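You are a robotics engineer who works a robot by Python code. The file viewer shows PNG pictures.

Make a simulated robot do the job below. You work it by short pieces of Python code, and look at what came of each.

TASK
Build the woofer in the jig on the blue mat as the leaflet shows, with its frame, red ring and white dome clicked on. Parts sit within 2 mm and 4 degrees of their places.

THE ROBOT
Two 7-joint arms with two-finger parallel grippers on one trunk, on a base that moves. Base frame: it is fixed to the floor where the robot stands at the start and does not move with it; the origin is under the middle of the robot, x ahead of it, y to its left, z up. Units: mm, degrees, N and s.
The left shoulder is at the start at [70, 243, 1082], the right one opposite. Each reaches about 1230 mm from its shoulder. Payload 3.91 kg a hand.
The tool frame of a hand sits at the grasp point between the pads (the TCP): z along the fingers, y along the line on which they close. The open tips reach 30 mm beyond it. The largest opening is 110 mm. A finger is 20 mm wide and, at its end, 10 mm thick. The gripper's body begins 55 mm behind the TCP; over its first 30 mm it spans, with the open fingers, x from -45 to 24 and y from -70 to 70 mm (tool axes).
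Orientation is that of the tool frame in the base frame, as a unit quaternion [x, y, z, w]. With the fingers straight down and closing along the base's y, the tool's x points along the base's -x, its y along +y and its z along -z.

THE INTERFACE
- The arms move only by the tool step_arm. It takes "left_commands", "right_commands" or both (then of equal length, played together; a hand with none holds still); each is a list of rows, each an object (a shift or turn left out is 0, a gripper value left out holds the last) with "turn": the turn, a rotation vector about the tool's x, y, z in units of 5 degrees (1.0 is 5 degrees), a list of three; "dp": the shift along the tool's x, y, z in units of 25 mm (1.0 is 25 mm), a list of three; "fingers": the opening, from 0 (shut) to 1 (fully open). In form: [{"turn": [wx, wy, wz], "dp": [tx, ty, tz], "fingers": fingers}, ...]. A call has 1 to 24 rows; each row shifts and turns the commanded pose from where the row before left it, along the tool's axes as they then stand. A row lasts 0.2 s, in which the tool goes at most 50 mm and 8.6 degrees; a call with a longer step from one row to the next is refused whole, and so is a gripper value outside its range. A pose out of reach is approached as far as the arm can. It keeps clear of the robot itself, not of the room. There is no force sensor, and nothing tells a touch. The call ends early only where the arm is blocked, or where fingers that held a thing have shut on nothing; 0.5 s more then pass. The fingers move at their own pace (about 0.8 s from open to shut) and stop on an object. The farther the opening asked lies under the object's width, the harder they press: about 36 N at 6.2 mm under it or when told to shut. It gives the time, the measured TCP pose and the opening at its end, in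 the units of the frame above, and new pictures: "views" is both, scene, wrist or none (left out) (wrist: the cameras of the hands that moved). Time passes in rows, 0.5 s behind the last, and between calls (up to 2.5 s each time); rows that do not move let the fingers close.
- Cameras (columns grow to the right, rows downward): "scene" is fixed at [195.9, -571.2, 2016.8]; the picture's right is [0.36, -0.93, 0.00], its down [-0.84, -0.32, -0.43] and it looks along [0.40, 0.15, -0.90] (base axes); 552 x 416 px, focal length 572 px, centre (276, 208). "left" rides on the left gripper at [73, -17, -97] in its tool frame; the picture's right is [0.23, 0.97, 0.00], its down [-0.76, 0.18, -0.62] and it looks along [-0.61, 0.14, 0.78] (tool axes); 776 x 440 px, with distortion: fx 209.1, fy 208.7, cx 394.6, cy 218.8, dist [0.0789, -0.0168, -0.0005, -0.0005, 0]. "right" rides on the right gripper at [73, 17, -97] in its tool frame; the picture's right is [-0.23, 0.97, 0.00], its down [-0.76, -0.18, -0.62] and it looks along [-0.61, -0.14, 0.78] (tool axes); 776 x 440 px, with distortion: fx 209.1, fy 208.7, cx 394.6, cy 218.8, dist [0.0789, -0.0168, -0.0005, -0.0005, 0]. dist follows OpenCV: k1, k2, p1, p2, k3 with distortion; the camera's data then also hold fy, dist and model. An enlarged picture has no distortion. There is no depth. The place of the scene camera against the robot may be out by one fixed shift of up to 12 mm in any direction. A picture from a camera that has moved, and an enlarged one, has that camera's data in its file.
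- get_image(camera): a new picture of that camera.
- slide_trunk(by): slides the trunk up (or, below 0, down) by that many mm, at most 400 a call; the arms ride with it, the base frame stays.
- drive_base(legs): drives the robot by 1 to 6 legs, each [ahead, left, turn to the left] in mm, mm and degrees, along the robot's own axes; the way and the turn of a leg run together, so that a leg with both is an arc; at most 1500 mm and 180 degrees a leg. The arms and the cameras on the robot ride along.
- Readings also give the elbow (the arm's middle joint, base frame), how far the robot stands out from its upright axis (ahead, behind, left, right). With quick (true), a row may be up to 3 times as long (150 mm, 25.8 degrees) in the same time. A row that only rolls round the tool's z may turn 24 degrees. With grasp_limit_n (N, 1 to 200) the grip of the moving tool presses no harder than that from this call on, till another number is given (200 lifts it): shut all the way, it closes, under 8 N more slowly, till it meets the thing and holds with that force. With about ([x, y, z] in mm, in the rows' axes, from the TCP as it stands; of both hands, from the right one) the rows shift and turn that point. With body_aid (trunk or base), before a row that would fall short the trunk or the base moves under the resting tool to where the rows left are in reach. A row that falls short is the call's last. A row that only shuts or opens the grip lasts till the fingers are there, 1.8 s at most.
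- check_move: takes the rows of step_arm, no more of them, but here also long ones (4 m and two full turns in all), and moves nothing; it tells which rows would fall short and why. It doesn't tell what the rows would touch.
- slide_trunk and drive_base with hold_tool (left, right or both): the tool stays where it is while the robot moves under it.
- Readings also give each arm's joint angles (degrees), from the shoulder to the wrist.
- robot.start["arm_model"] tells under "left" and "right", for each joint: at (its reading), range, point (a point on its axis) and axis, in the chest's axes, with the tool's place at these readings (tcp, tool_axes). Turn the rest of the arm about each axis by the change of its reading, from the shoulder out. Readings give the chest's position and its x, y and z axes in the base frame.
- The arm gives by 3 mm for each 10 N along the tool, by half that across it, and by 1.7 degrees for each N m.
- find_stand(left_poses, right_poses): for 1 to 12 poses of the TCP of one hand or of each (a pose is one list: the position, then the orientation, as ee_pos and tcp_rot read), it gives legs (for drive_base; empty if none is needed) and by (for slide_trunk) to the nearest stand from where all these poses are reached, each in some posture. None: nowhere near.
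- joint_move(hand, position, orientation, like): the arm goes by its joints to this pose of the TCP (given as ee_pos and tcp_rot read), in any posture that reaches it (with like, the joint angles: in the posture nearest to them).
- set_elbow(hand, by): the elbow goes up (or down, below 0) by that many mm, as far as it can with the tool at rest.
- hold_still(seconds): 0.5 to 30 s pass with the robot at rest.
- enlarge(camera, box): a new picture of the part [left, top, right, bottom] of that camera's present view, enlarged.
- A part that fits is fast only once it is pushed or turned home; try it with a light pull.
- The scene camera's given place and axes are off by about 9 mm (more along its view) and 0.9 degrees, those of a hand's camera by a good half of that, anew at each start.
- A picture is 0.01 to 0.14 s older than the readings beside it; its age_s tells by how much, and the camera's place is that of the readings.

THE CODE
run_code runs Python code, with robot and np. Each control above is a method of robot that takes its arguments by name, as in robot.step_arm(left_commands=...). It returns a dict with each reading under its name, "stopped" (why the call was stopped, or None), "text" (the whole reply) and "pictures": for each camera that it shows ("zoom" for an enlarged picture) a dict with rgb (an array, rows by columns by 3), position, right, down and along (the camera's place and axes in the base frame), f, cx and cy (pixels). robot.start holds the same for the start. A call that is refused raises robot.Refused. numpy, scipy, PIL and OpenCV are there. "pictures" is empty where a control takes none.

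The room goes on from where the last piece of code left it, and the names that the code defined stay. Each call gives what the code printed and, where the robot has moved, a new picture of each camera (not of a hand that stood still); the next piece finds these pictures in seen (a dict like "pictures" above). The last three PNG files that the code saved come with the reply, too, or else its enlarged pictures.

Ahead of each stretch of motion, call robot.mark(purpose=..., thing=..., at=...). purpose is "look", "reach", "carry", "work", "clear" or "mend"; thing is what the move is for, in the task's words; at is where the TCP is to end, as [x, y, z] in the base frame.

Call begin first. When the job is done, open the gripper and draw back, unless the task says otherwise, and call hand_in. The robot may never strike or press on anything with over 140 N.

Request:
begin()

```text
The code runs in /workdir/runs/start0.
clock: 0.0
left_ee_pos: [791.2, -99.2, 1078.2]
left_tcp_rot: [0.0, 1.0, 0.001, -0.001]
left_width: 109.9
left_joint angles: [100.5, 16.3, -83.5, 86.2, -80.7, 99.7, -108.7]
left_elbow: [587.9, 359.8, 1182.7]
right_ee_pos: [462.6, -706.3, 1083.5]
right_tcp_rot: [0.001, 1.0, -0.001, -0.001]
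right_width: 109.9
right_joint angles: [-65.3, 79.4, 92.3, 114.2, 96.9, -115.8, 15.0]
right_elbow: [11.1, -782.7, 1055.3]
trunk travel left (down, up): [-527.0, 413.0]
robot x, y, heading: [-2.4, -1.3, 0.0]
stands out: [847.0, 270.0, 435.0, 858.0]
chest position: [8.4, -4.8, 1081.6]
chest axes: [[1.0, 0.0, -0.0075], [0.0, 1.0, 0.0048], [0.0075, -0.0048, 1.0]]
at 0 s; pictures: scene, right, left
```

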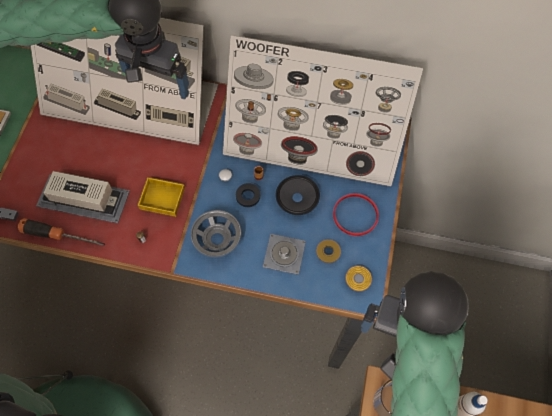

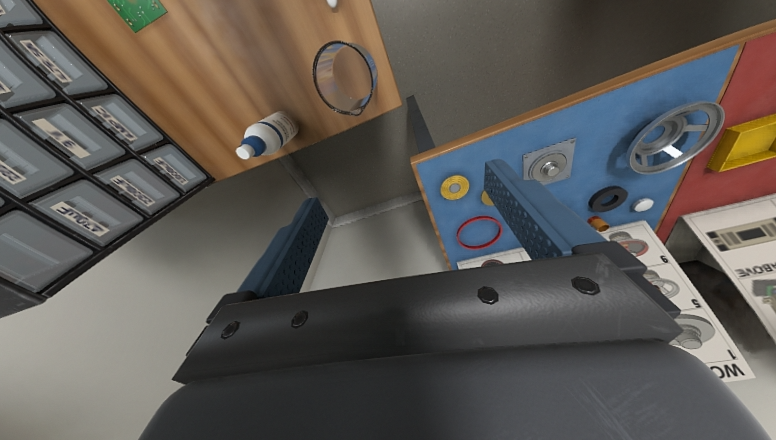

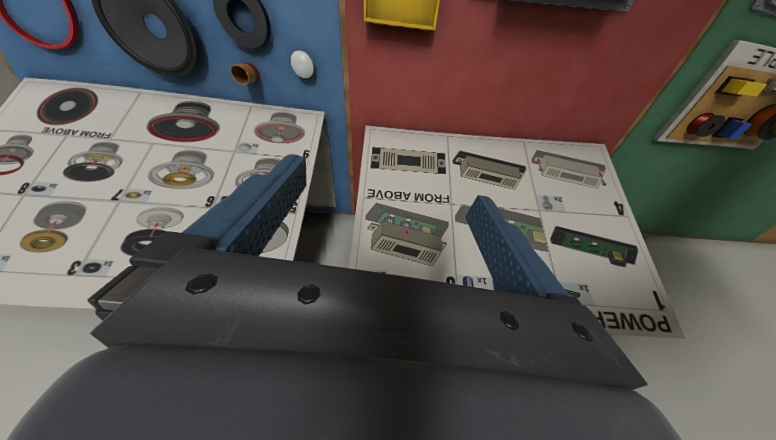

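```python
from PIL import Image
import json
print(robot.start.keys())
for k,v in robot.start.items():
    if k not in('pictures',): print(k, v)
for k,v in robot.start['pictures'].items():
    print(k,{a:b for a,b in v.items() if a!='rgb'})
def zoom(cam,box,name):
    r=robot.enlarge(camera=cam,box=box)
    p=r['pictures']['zoom']
    Image.fromarray(p['rgb']).save(name)
    return p
z1=zoom('scene',[222,30,330,112],'z1.png')
z2=zoom('scene',[320,45,428,127],'z2.png')
z3=zoom('scene',[218,85,326,167],'z3.png')
print({a:b for a,b in z1.items() if a!='rgb'}, z1['rgb'].shape)
```

```text
dict_keys(['stopped', 'text', 'clock', 'left_ee_pos', 'left_tcp_rot', 'left_width', 'left_joint angles', 'left_elbow', 'right_ee_pos', 'right_tcp_rot', 'right_width', 'right_joint angles', 'right_elbow', 'trunk travel left (down, up)', 'robot x, y, heading', 'stands out', 'chest position', 'chest axes', 'pictures', 'arm_model'])
stopped None
text clock: 0.0
left_ee_pos: [791.2, -99.2, 1078.2]
left_tcp_rot: [0.0, 1.0, 0.001, -0.001]
left_width: 109.9
left_joint angles: [100.5, 16.3, -83.5, 86.2, -80.7, 99.7, -108.7]
left_elbow: [587.9, 359.8, 1182.7]
right_ee_pos: [462.6, -706.3, 1083.5]
right_tcp_rot: [0.001, 1.0, -0.001, -0.001]
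right_width: 109.9
right_joint angles: [-65.3, 79.4, 92.3, 114.2, 96.9, -115.8, 15.0]
right_elbow: [11.1, -782.7, 1055.3]
trunk travel left (down, up): [-527.0, 413.0]
robot x, y, heading: [-2.4, -1.3, 0.0]
stands out: [847.0, 270.0, 435.0, 858.0]
chest position: [8.4, -4.8, 1081.6]
chest axes: [[1.0, 0.0, -0.0075], [0.0, 1.0, 0.0048], [0.0075, -0.0048, 1.0]]
clock 0.0
left_ee_pos [791.2, -99.2, 1078.2]
left_tcp_rot [0.0, 1.0, 0.001, -0.001]
left_width 109.9
left_joint angles [100.5, 16.3, -83.5, 86.2, -80.7, 99.7, -108.7]
left_elbow [587.9, 359.8, 1182.7]
right_ee_pos [462.6, -706.3, 1083.5]
right_tcp_rot [0.001, 1.0, -0.001, -0.001]
right_width 109.9
right_joint angles [-65.3, 79.4, 92.3, 114.2, 96.9, -115.8, 15.0]
right_elbow [11.1, -782.7, 1055.3]
trunk travel left (down, up) [-527.0, 413.0]
robot x, y, heading [-2.4, -1.3, 0.0]
stands out [847.0, 270.0, 435.0, 858.0]
chest position [8.4, -4.8, 1081.6]
chest axes [[1.0, 0.0, -0.0075], [0.0, 1.0, 0.0048], [0.0075, -0.0048, 1.0]]
arm_model {'left': {'at': [100.54, 16.27, -83.5, 86.15, -80.75, 99.67, -108.75], 'range': [[-66.0, 170.0], [-23.0, 147.0], [-147.0, 147.0], [2.0, 144.0], [-164.0, 164.0], [-115.0, 115.0], [-172.0, 172.0]], 'point': [[61.8, 161.1, 0.4], [61.8, 247.7, 0.0], [214.7, 293.3, 29.4], [580.9, 364.3, 104.3], [665.3, 228.2, 139.5], [772.1, -88.2, 200.7], [772.9, -88.6, 145.7]], 'axis': [[0.0, -1.0, 0.0048], [-0.1903, 0.0047, 0.9817], [-0.9424, -0.281, -0.1813], [0.2202, -0.1133, -0.9689], [-0.3144, 0.932, -0.1804], [0.9468, 0.3216, 0.0116], [-0.015, 0.0082, 0.9999]], 'slides': [False, False, False, False, False, False, False], 'tcp': [774.9, -89.7, 10.7], 'tool_axes': [[-0.9999, -0.0003, -0.015], [-0.0002, 1.0, -0.0082], [0.015, -0.0082, -0.9999]]}, 'right': {'at': [-65.34, 79.39, 92.34, 114.18, 96.85,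 -115.75, 15.0], 'range': [[-66.0, 170.0], [-23.0, 147.0], [-147.0, 147.0], [2.0, 144.0], [-164.0, 164.0], [-115.0, 115.0], [-172.0, 172.0]], 'point': [[61.8, -150.7, 1.9], [61.8, -237.3, 2.3], [34.8, -396.8, -9.6], [4.0, -775.8, -20.5], [149.6, -774.0, 55.0], [442.9, -693.6, 205.8], [443.6, -694.1, 150.9]], 'axis': [[0.0, -1.0, 0.0048], [-0.424, 0.0043, 0.9056], [-0.1668, -0.9833, -0.0734], [-0.4601, 0.0118, 0.8878], [0.8639, 0.2369, 0.4445], [0.2585, -0.9659, 0.0124], [0.014, -0.0091, -0.9999]], 'slides': [False, False, False, False, False, False, False], 'tcp': [445.5, -695.3, 15.9], 'tool_axes': [[-0.9999, 0.0001, -0.014], [0.0002, 1.0, -0.0091], [0.014, -0.0091, -0.9999]]}}
scene {'position': array([ 195.9, -571.2, 2016.8]), 'right': array([ 0.356 , -0.9345,  0.    ]), 'down': array([-0.8449, -0.3218, -0.4273]), 'along': array([ 0.3993,  0.1521, -0.9041]), 'f': 571.5, 'cx': 276.0, 'cy': 208.0, 'age_s': 0.038}
right {'position': array([ 389.1, -689.2, 1179.5]), 'right': array([2.280e-01, 9.736e-01, 4.000e-04]), 'down': array([ 0.7631, -0.179 ,  0.6211]), 'along': array([ 0.6048, -0.1414, -0.7837]), 'f': 209.1, 'cx': 394.6, 'cy': 218.8, 'fy': 208.7, 'dist': array([ 0.0789, -0.0168, -0.0005, -0.0005,  0.    ]), 'model': 'radial', 'age_s': 0.046}
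left {'position': array([ 719.6, -116.4, 1176.4]), 'right': array([-0.2276,  0.9738,  0.0012]), 'down': array([0.7621, 0.1774, 0.6227]), 'along': array([ 0.6062,  0.1425, -0.7825]), 'f': 209.1, 'cx': 394.6, 'cy': 218.8, 'fy': 208.7, 'dist': array([ 0.0789, -0.0168, -0.0005, -0.0005,  0.    ]), 'model': 'radial', 'age_s': 0.029}
{'position': array([ 195.9, -571.2, 2016.8]), 'right': array([ 0.356 , -0.9345,  0.    ]), 'down': array([-0.8449, -0.3218, -0.4273]), 'along': array([ 0.3993,  0.1521, -0.9041]), 'f': 2899.2, 'cx': 276.0, 'cy': 903.0, 'age_s': 0.038} (416, 552, 3)
at 0 s; pictures: z1.png, z2.png, z3.png
```

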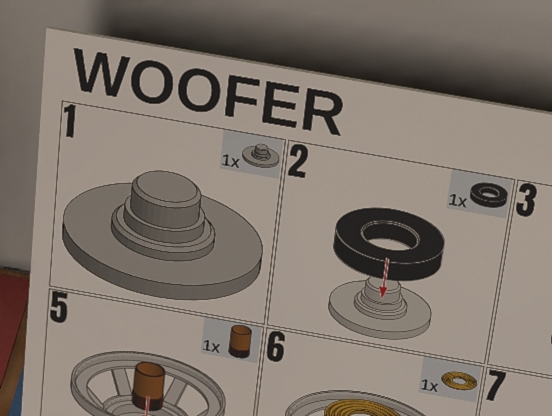

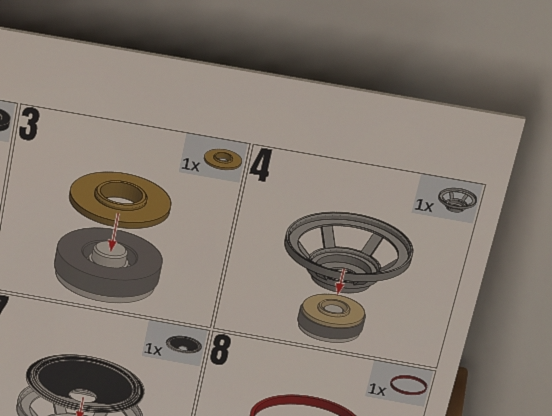

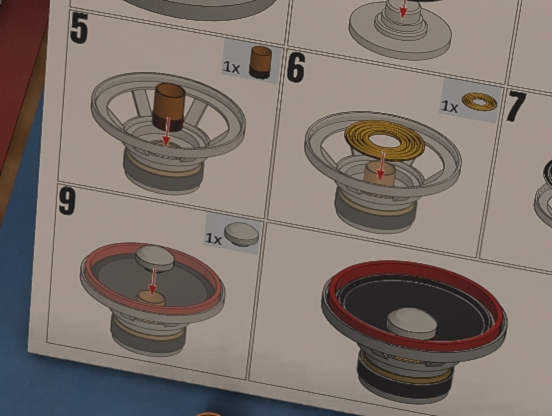

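```python
z4=zoom('scene',[305,100,413,182],'z1.png')
z5=zoom('scene',[185,155,325,260],'z2.png')
z6=zoom('scene',[255,185,395,300],'z3.png')
```

```text
at 0 s; pictures: z1.png, z2.png, z3.png
```

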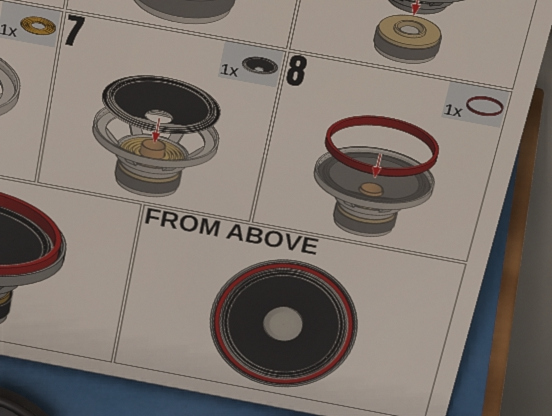

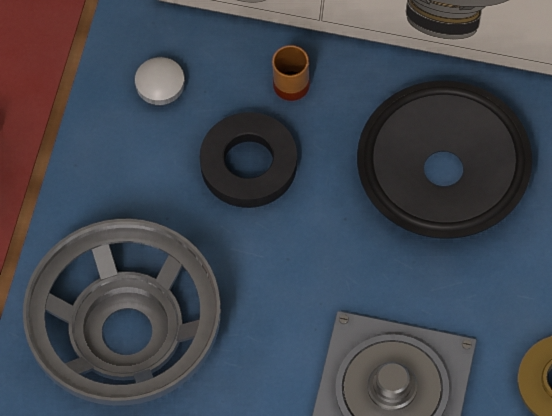

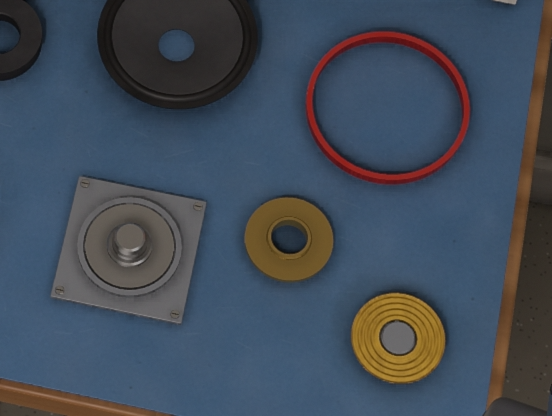

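```python
def zc(cam,cx,cy,w,name=None):
    W,H=(552,416) if cam=='scene' else (776,440)
    h=w*H/W
    r=robot.enlarge(camera=cam,box=[cx-w/2,cy-h/2,cx+w/2,cy+h/2])
    p=r['pictures']['zoom']
    if name: Image.fromarray(p['rgb']).resize((p['rgb'].shape[1]*2,p['rgb'].shape[0]*2),Image.BICUBIC).save(name)
    return p
S={}
S['jig']=zc('scene',303,253,92,'z1.png')
S['spider']=zc('scene',345,265,92,'z2.png')
S['frame']=zc('scene',220,230,92,'z3.png')
```

```text
at 0 s; pictures: z1.png, z2.png, z3.png
```

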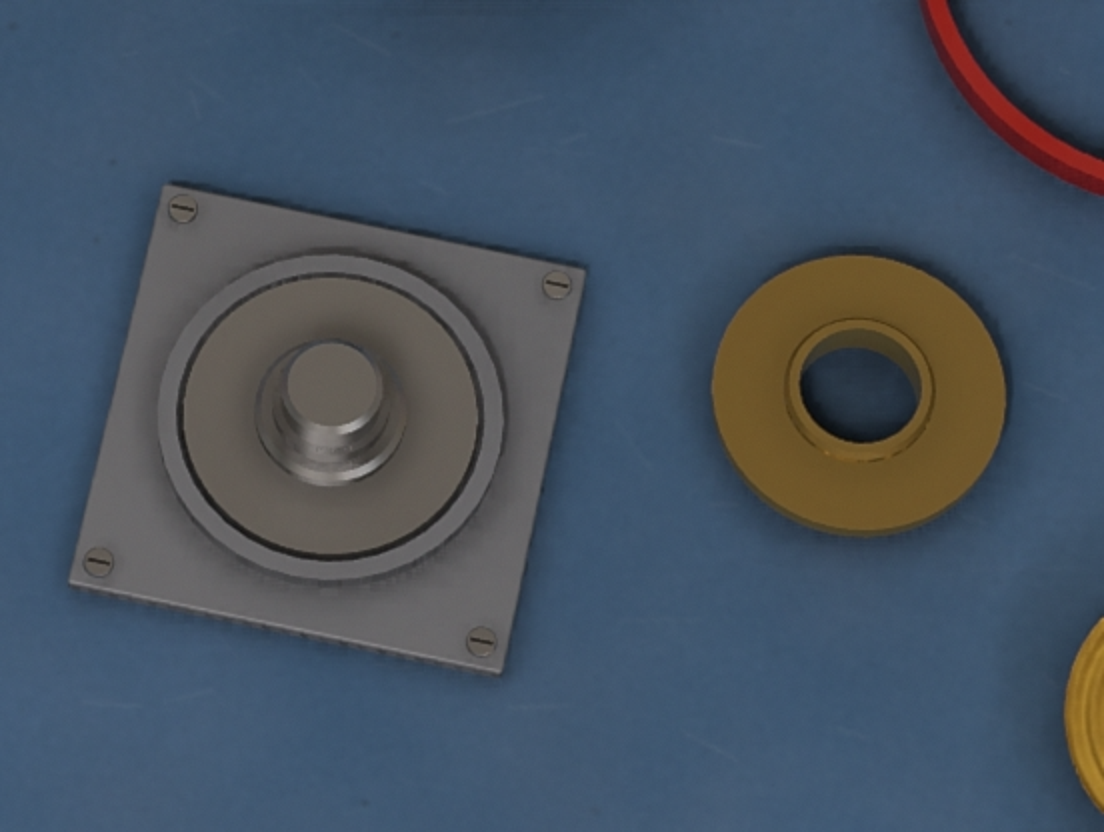

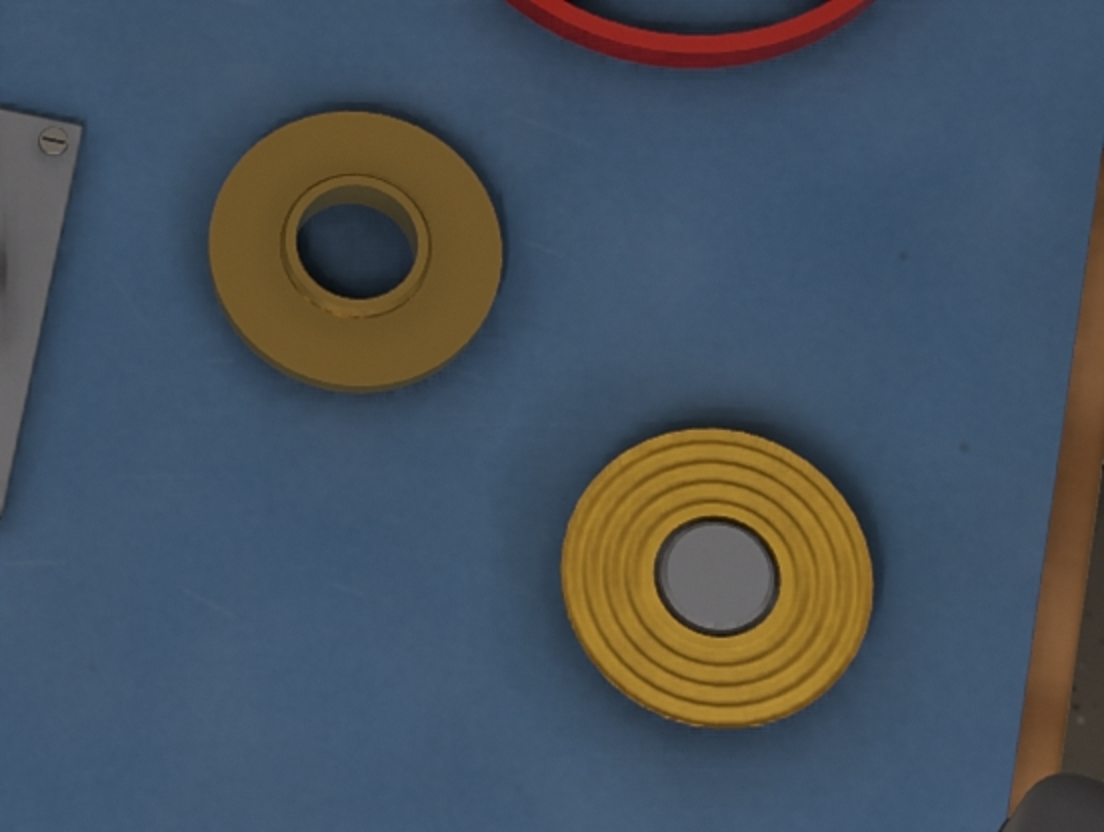

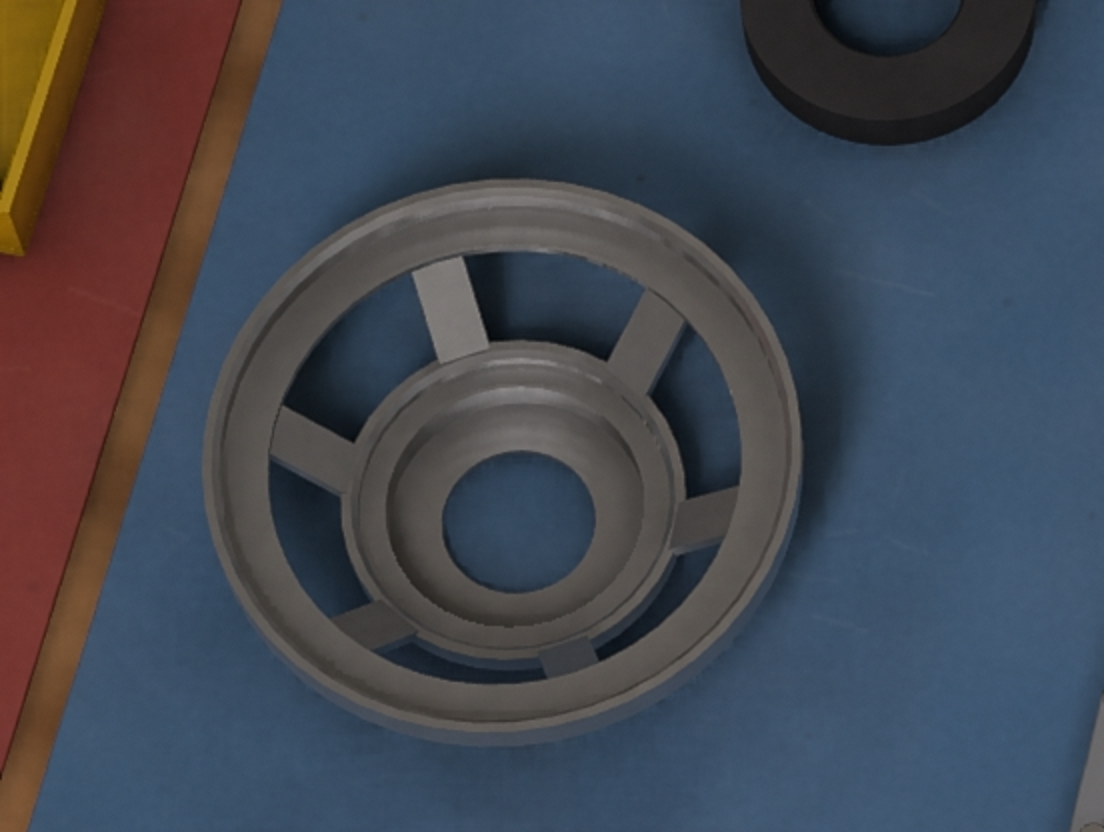

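```python
R0={}
R0['a']=zc('right',500,195,160,'z1.png')
R0['b']=zc('right',665,150,160,'z2.png')
R0['c']=zc('right',560,165,130,'z3.png')
print({a:b for a,b in R0['a'].items() if a!='rgb'}, R0['a']['rgb'].shape)
```

```text
{'position': array([ 389.1, -689.2, 1179.5]), 'right': array([2.280e-01, 9.736e-01, 4.000e-04]), 'down': array([ 0.7631, -0.179 ,  0.6211]), 'along': array([ 0.6048, -0.1414, -0.7837]), 'f': 1025.8, 'cx': -108.0, 'cy': 336.5, 'age_s': 0.046} (443, 776, 3)
at 0 s; pictures: z1.png, z2.png, z3.png
```

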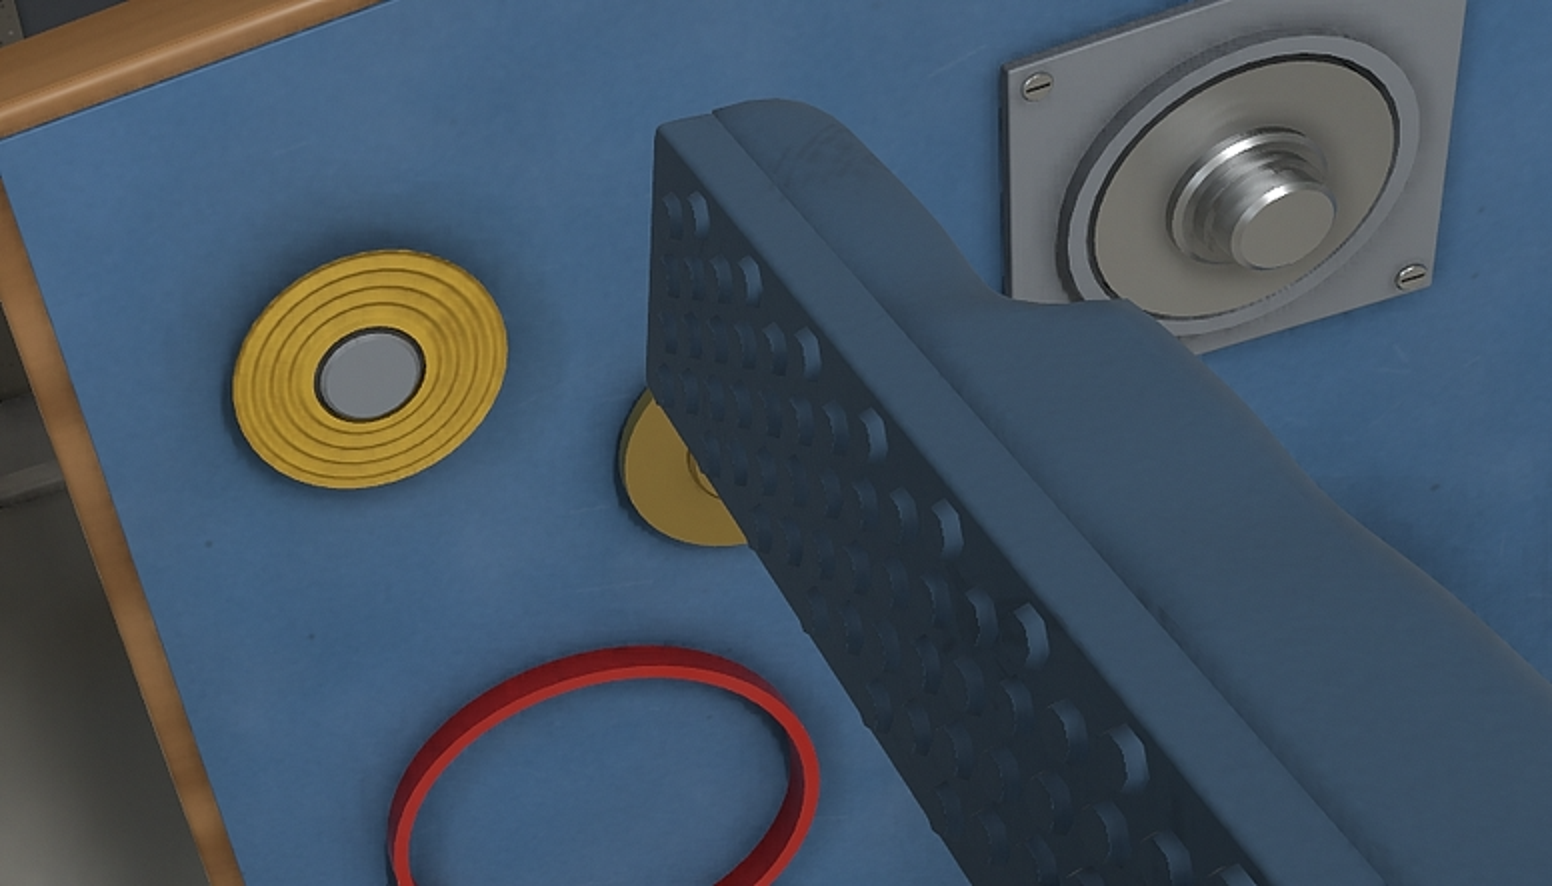

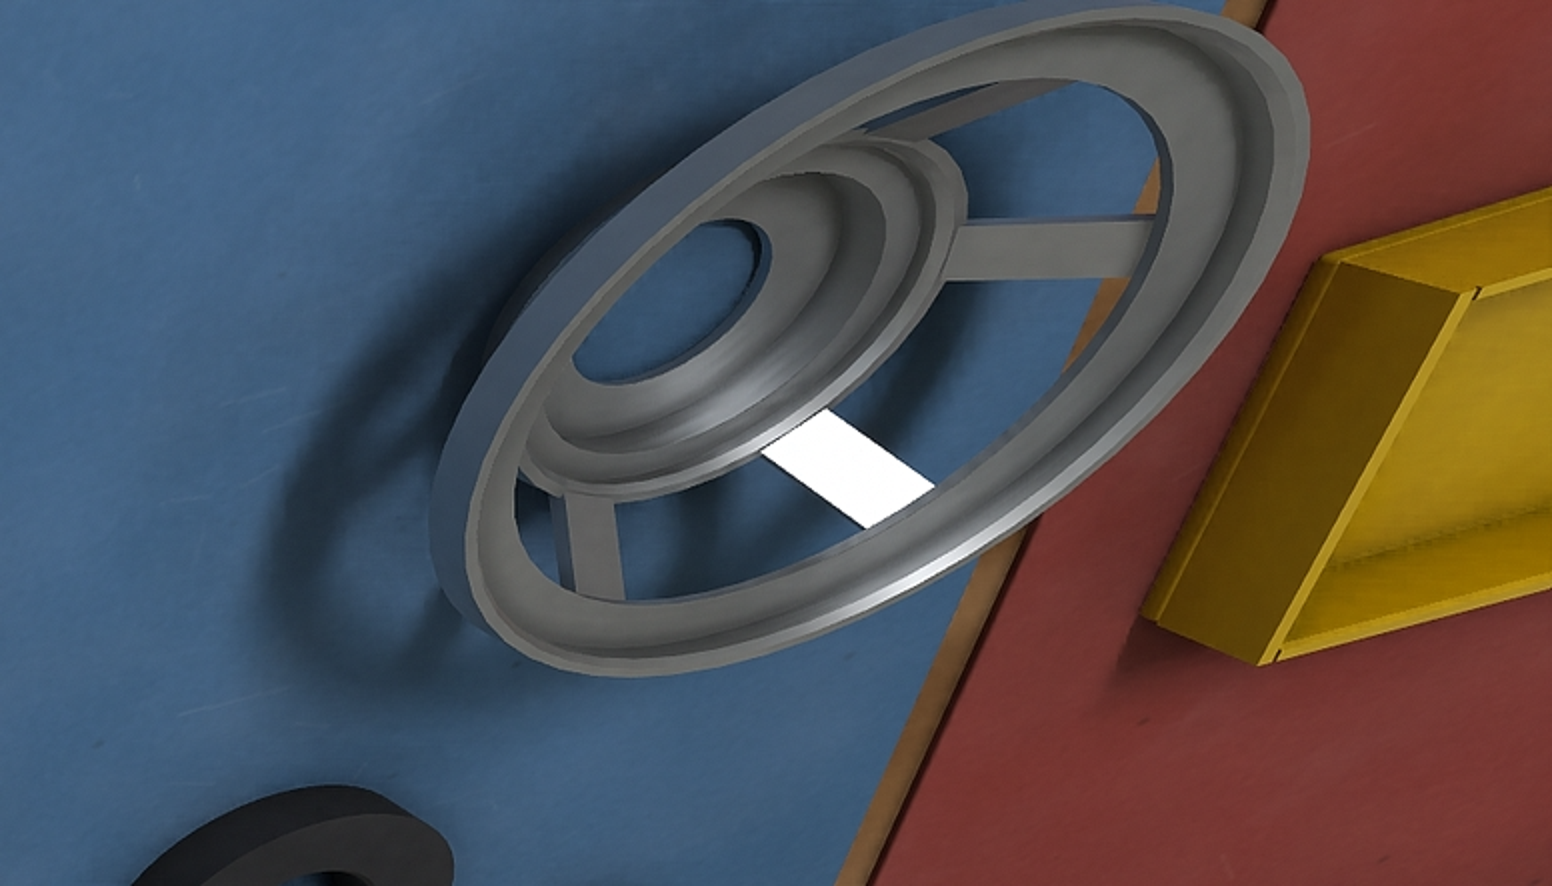

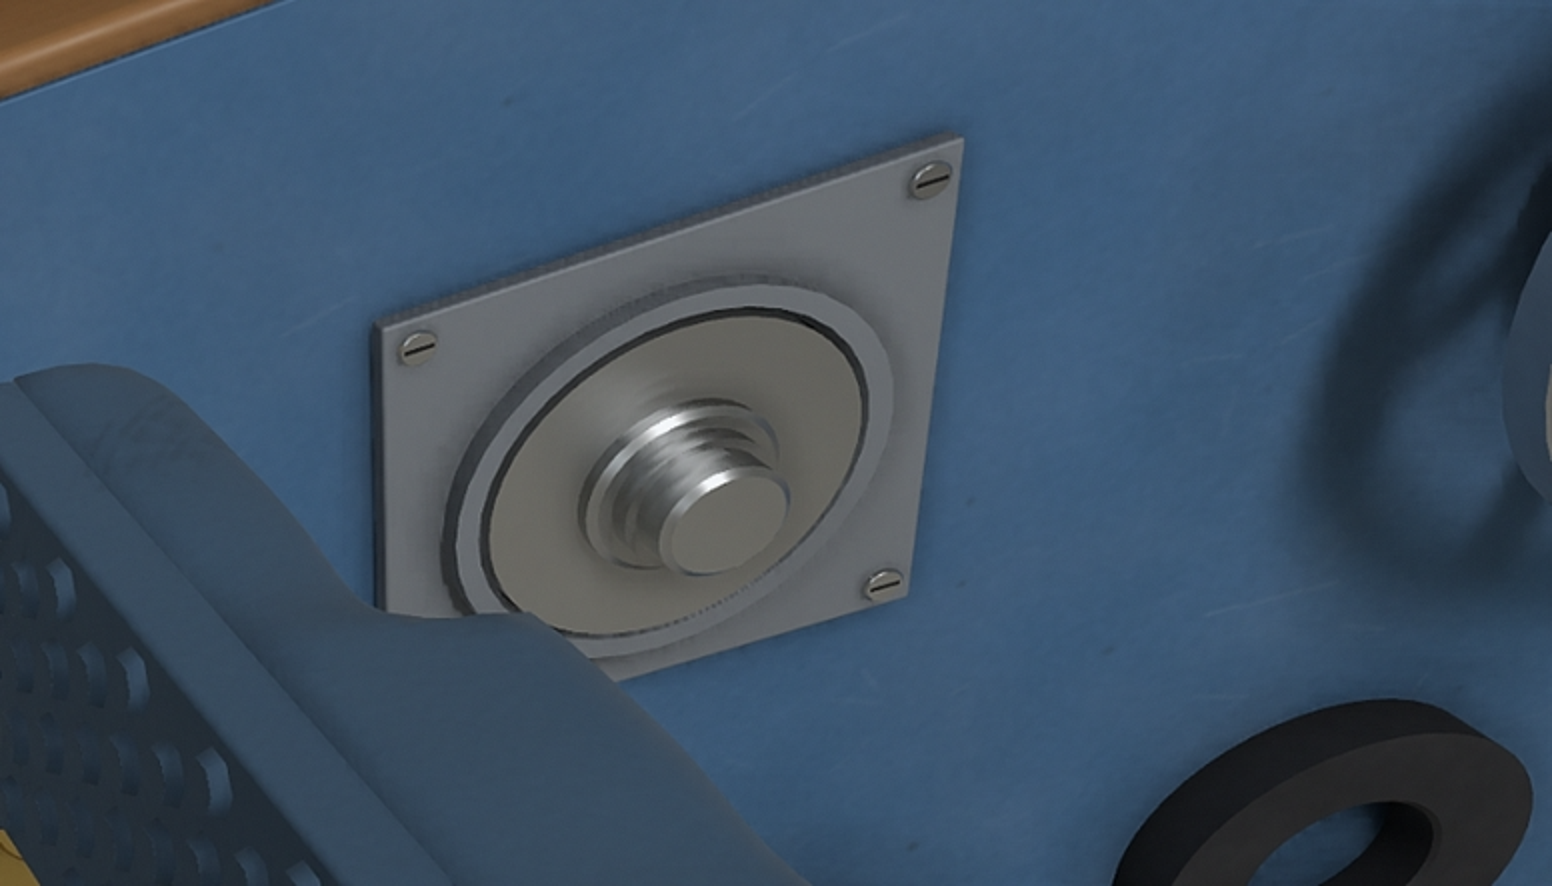

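```python
L0={}
L0['a']=zc('left',265,48,160,'z1.png')
L0['b']=zc('left',120,56,200,'z2.png')
R0['d']=zc('right',620,208,130,'z3.png')
```

```text
Traceback (most recent call last):
  File "code5", line 4, in <module>
    L0['b']=zc('left',120,56,200,'z2.png')
            ~~^^^^^^^^^^^^^^^^^^^^^^^^^^^^
  File "code3", line 5, in zc
    r=robot.enlarge(camera=cam,box=[cx-w/2,cy-h/2,cx+w/2,cy+h/2])
Refused: -0.7010309278350491 is not a number from 0 to 440
at 0 s; pictures: z1.png
```

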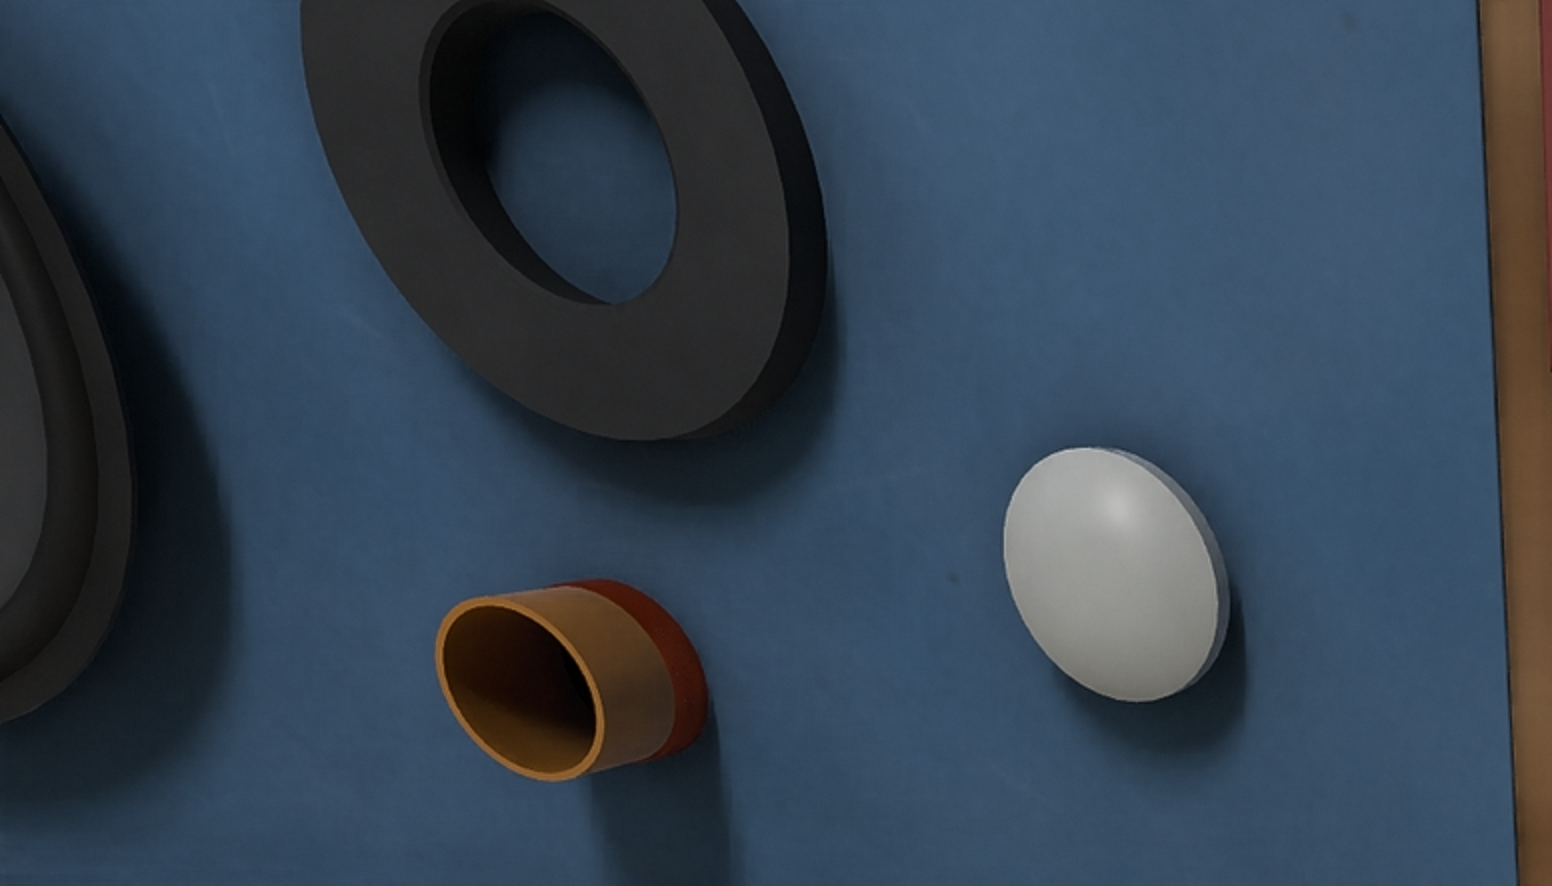

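```python
def zc180(cam,cx,cy,w,name):
    p=zc(cam,cx,cy,w)
    Image.fromarray(p['rgb'][::-1,::-1]).resize((p['rgb'].shape[1]*2,p['rgb'].shape[0]*2),Image.BICUBIC).save(name)
    return p
L0['l1']=zc180('left',228,125,190,'z1.png')
L0['l2']=zc180('left',135,165,190,'z2.png')
L0['l3']=zc180('left',105,225,190,'z3.png')
```

```text
at 0 s; pictures: z1.png, z2.png, z3.png
```

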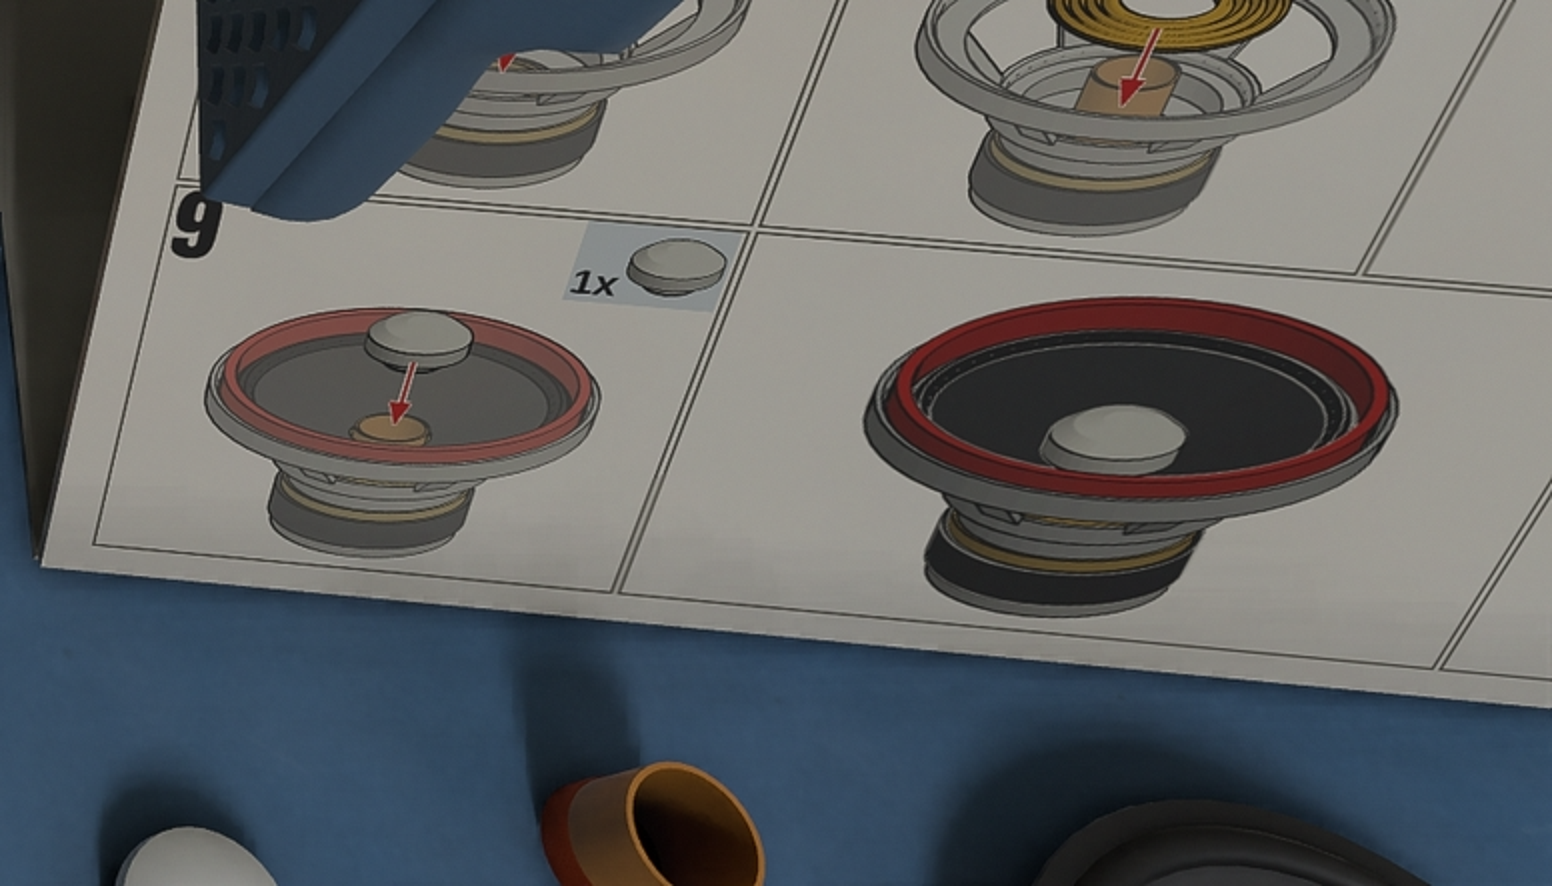

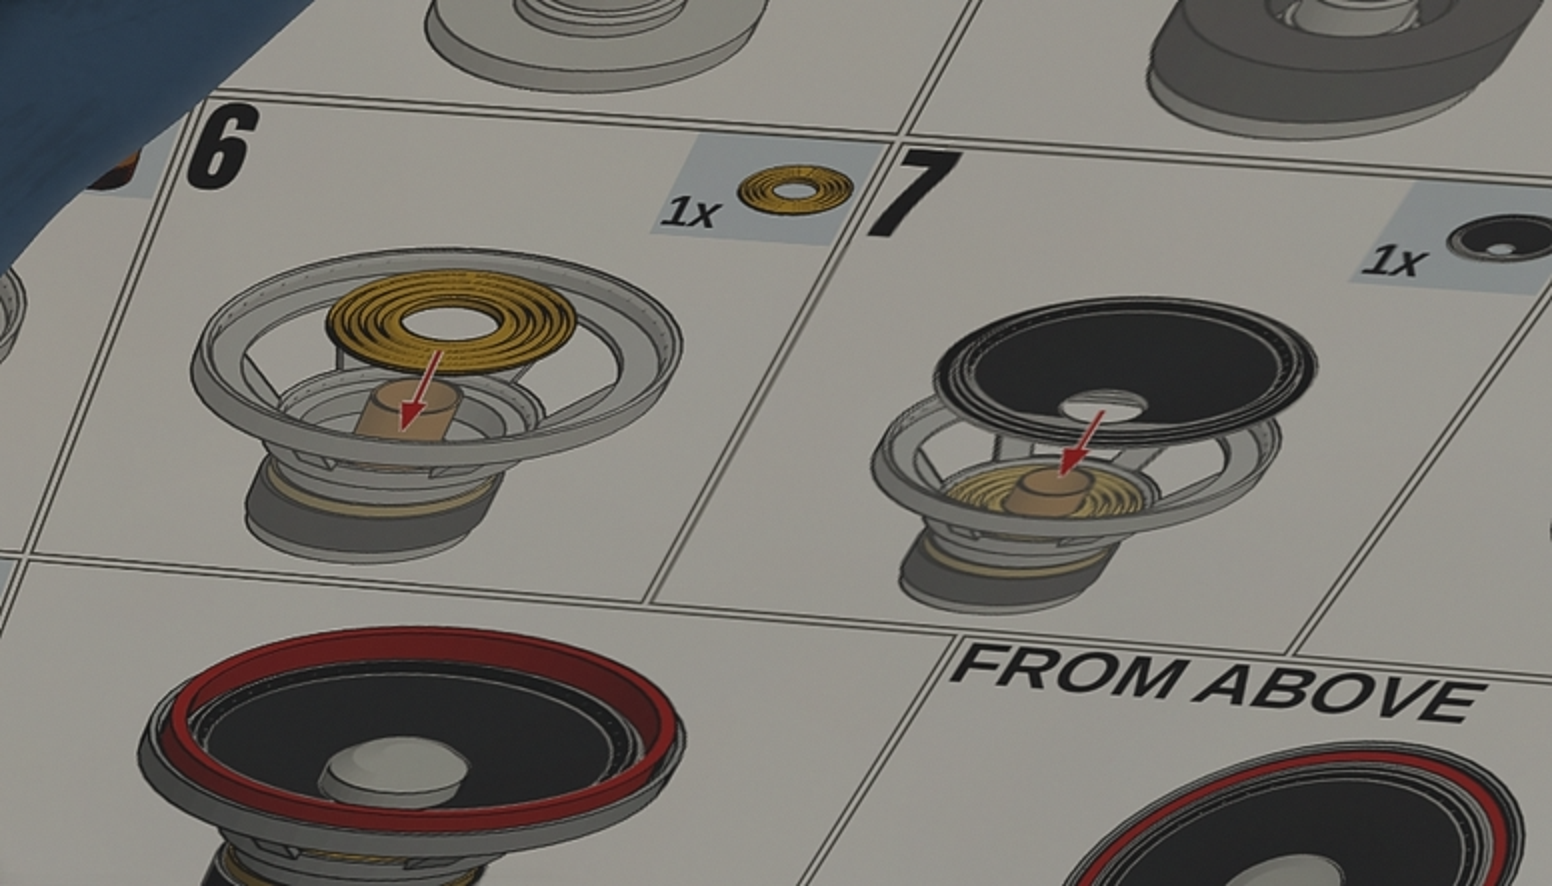

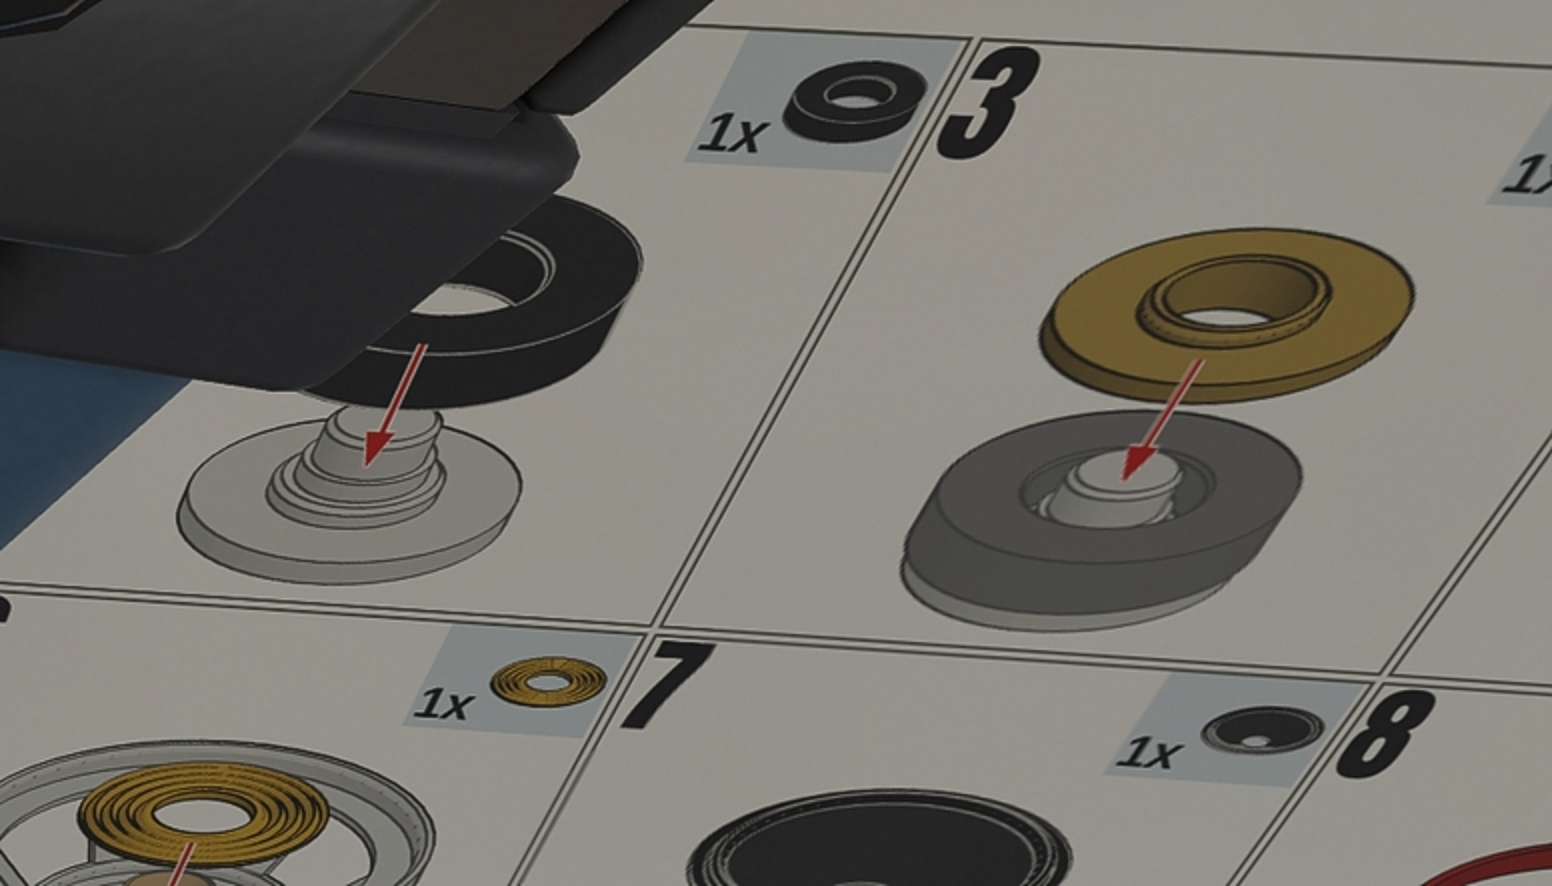

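```python
L0['b']=zc('left',120,58,200,'z2.png')
R0['d']=zc('right',620,208,130,'z3.png')
S['mag']=zc('scene',265,188,110,'z1.png')
S['ring']=zc('scene',335,205,110)
R0['e']=zc('right',478,225,130)
import time
```

```text
at 0 s; pictures: z2.png, z3.png, z1.png
```

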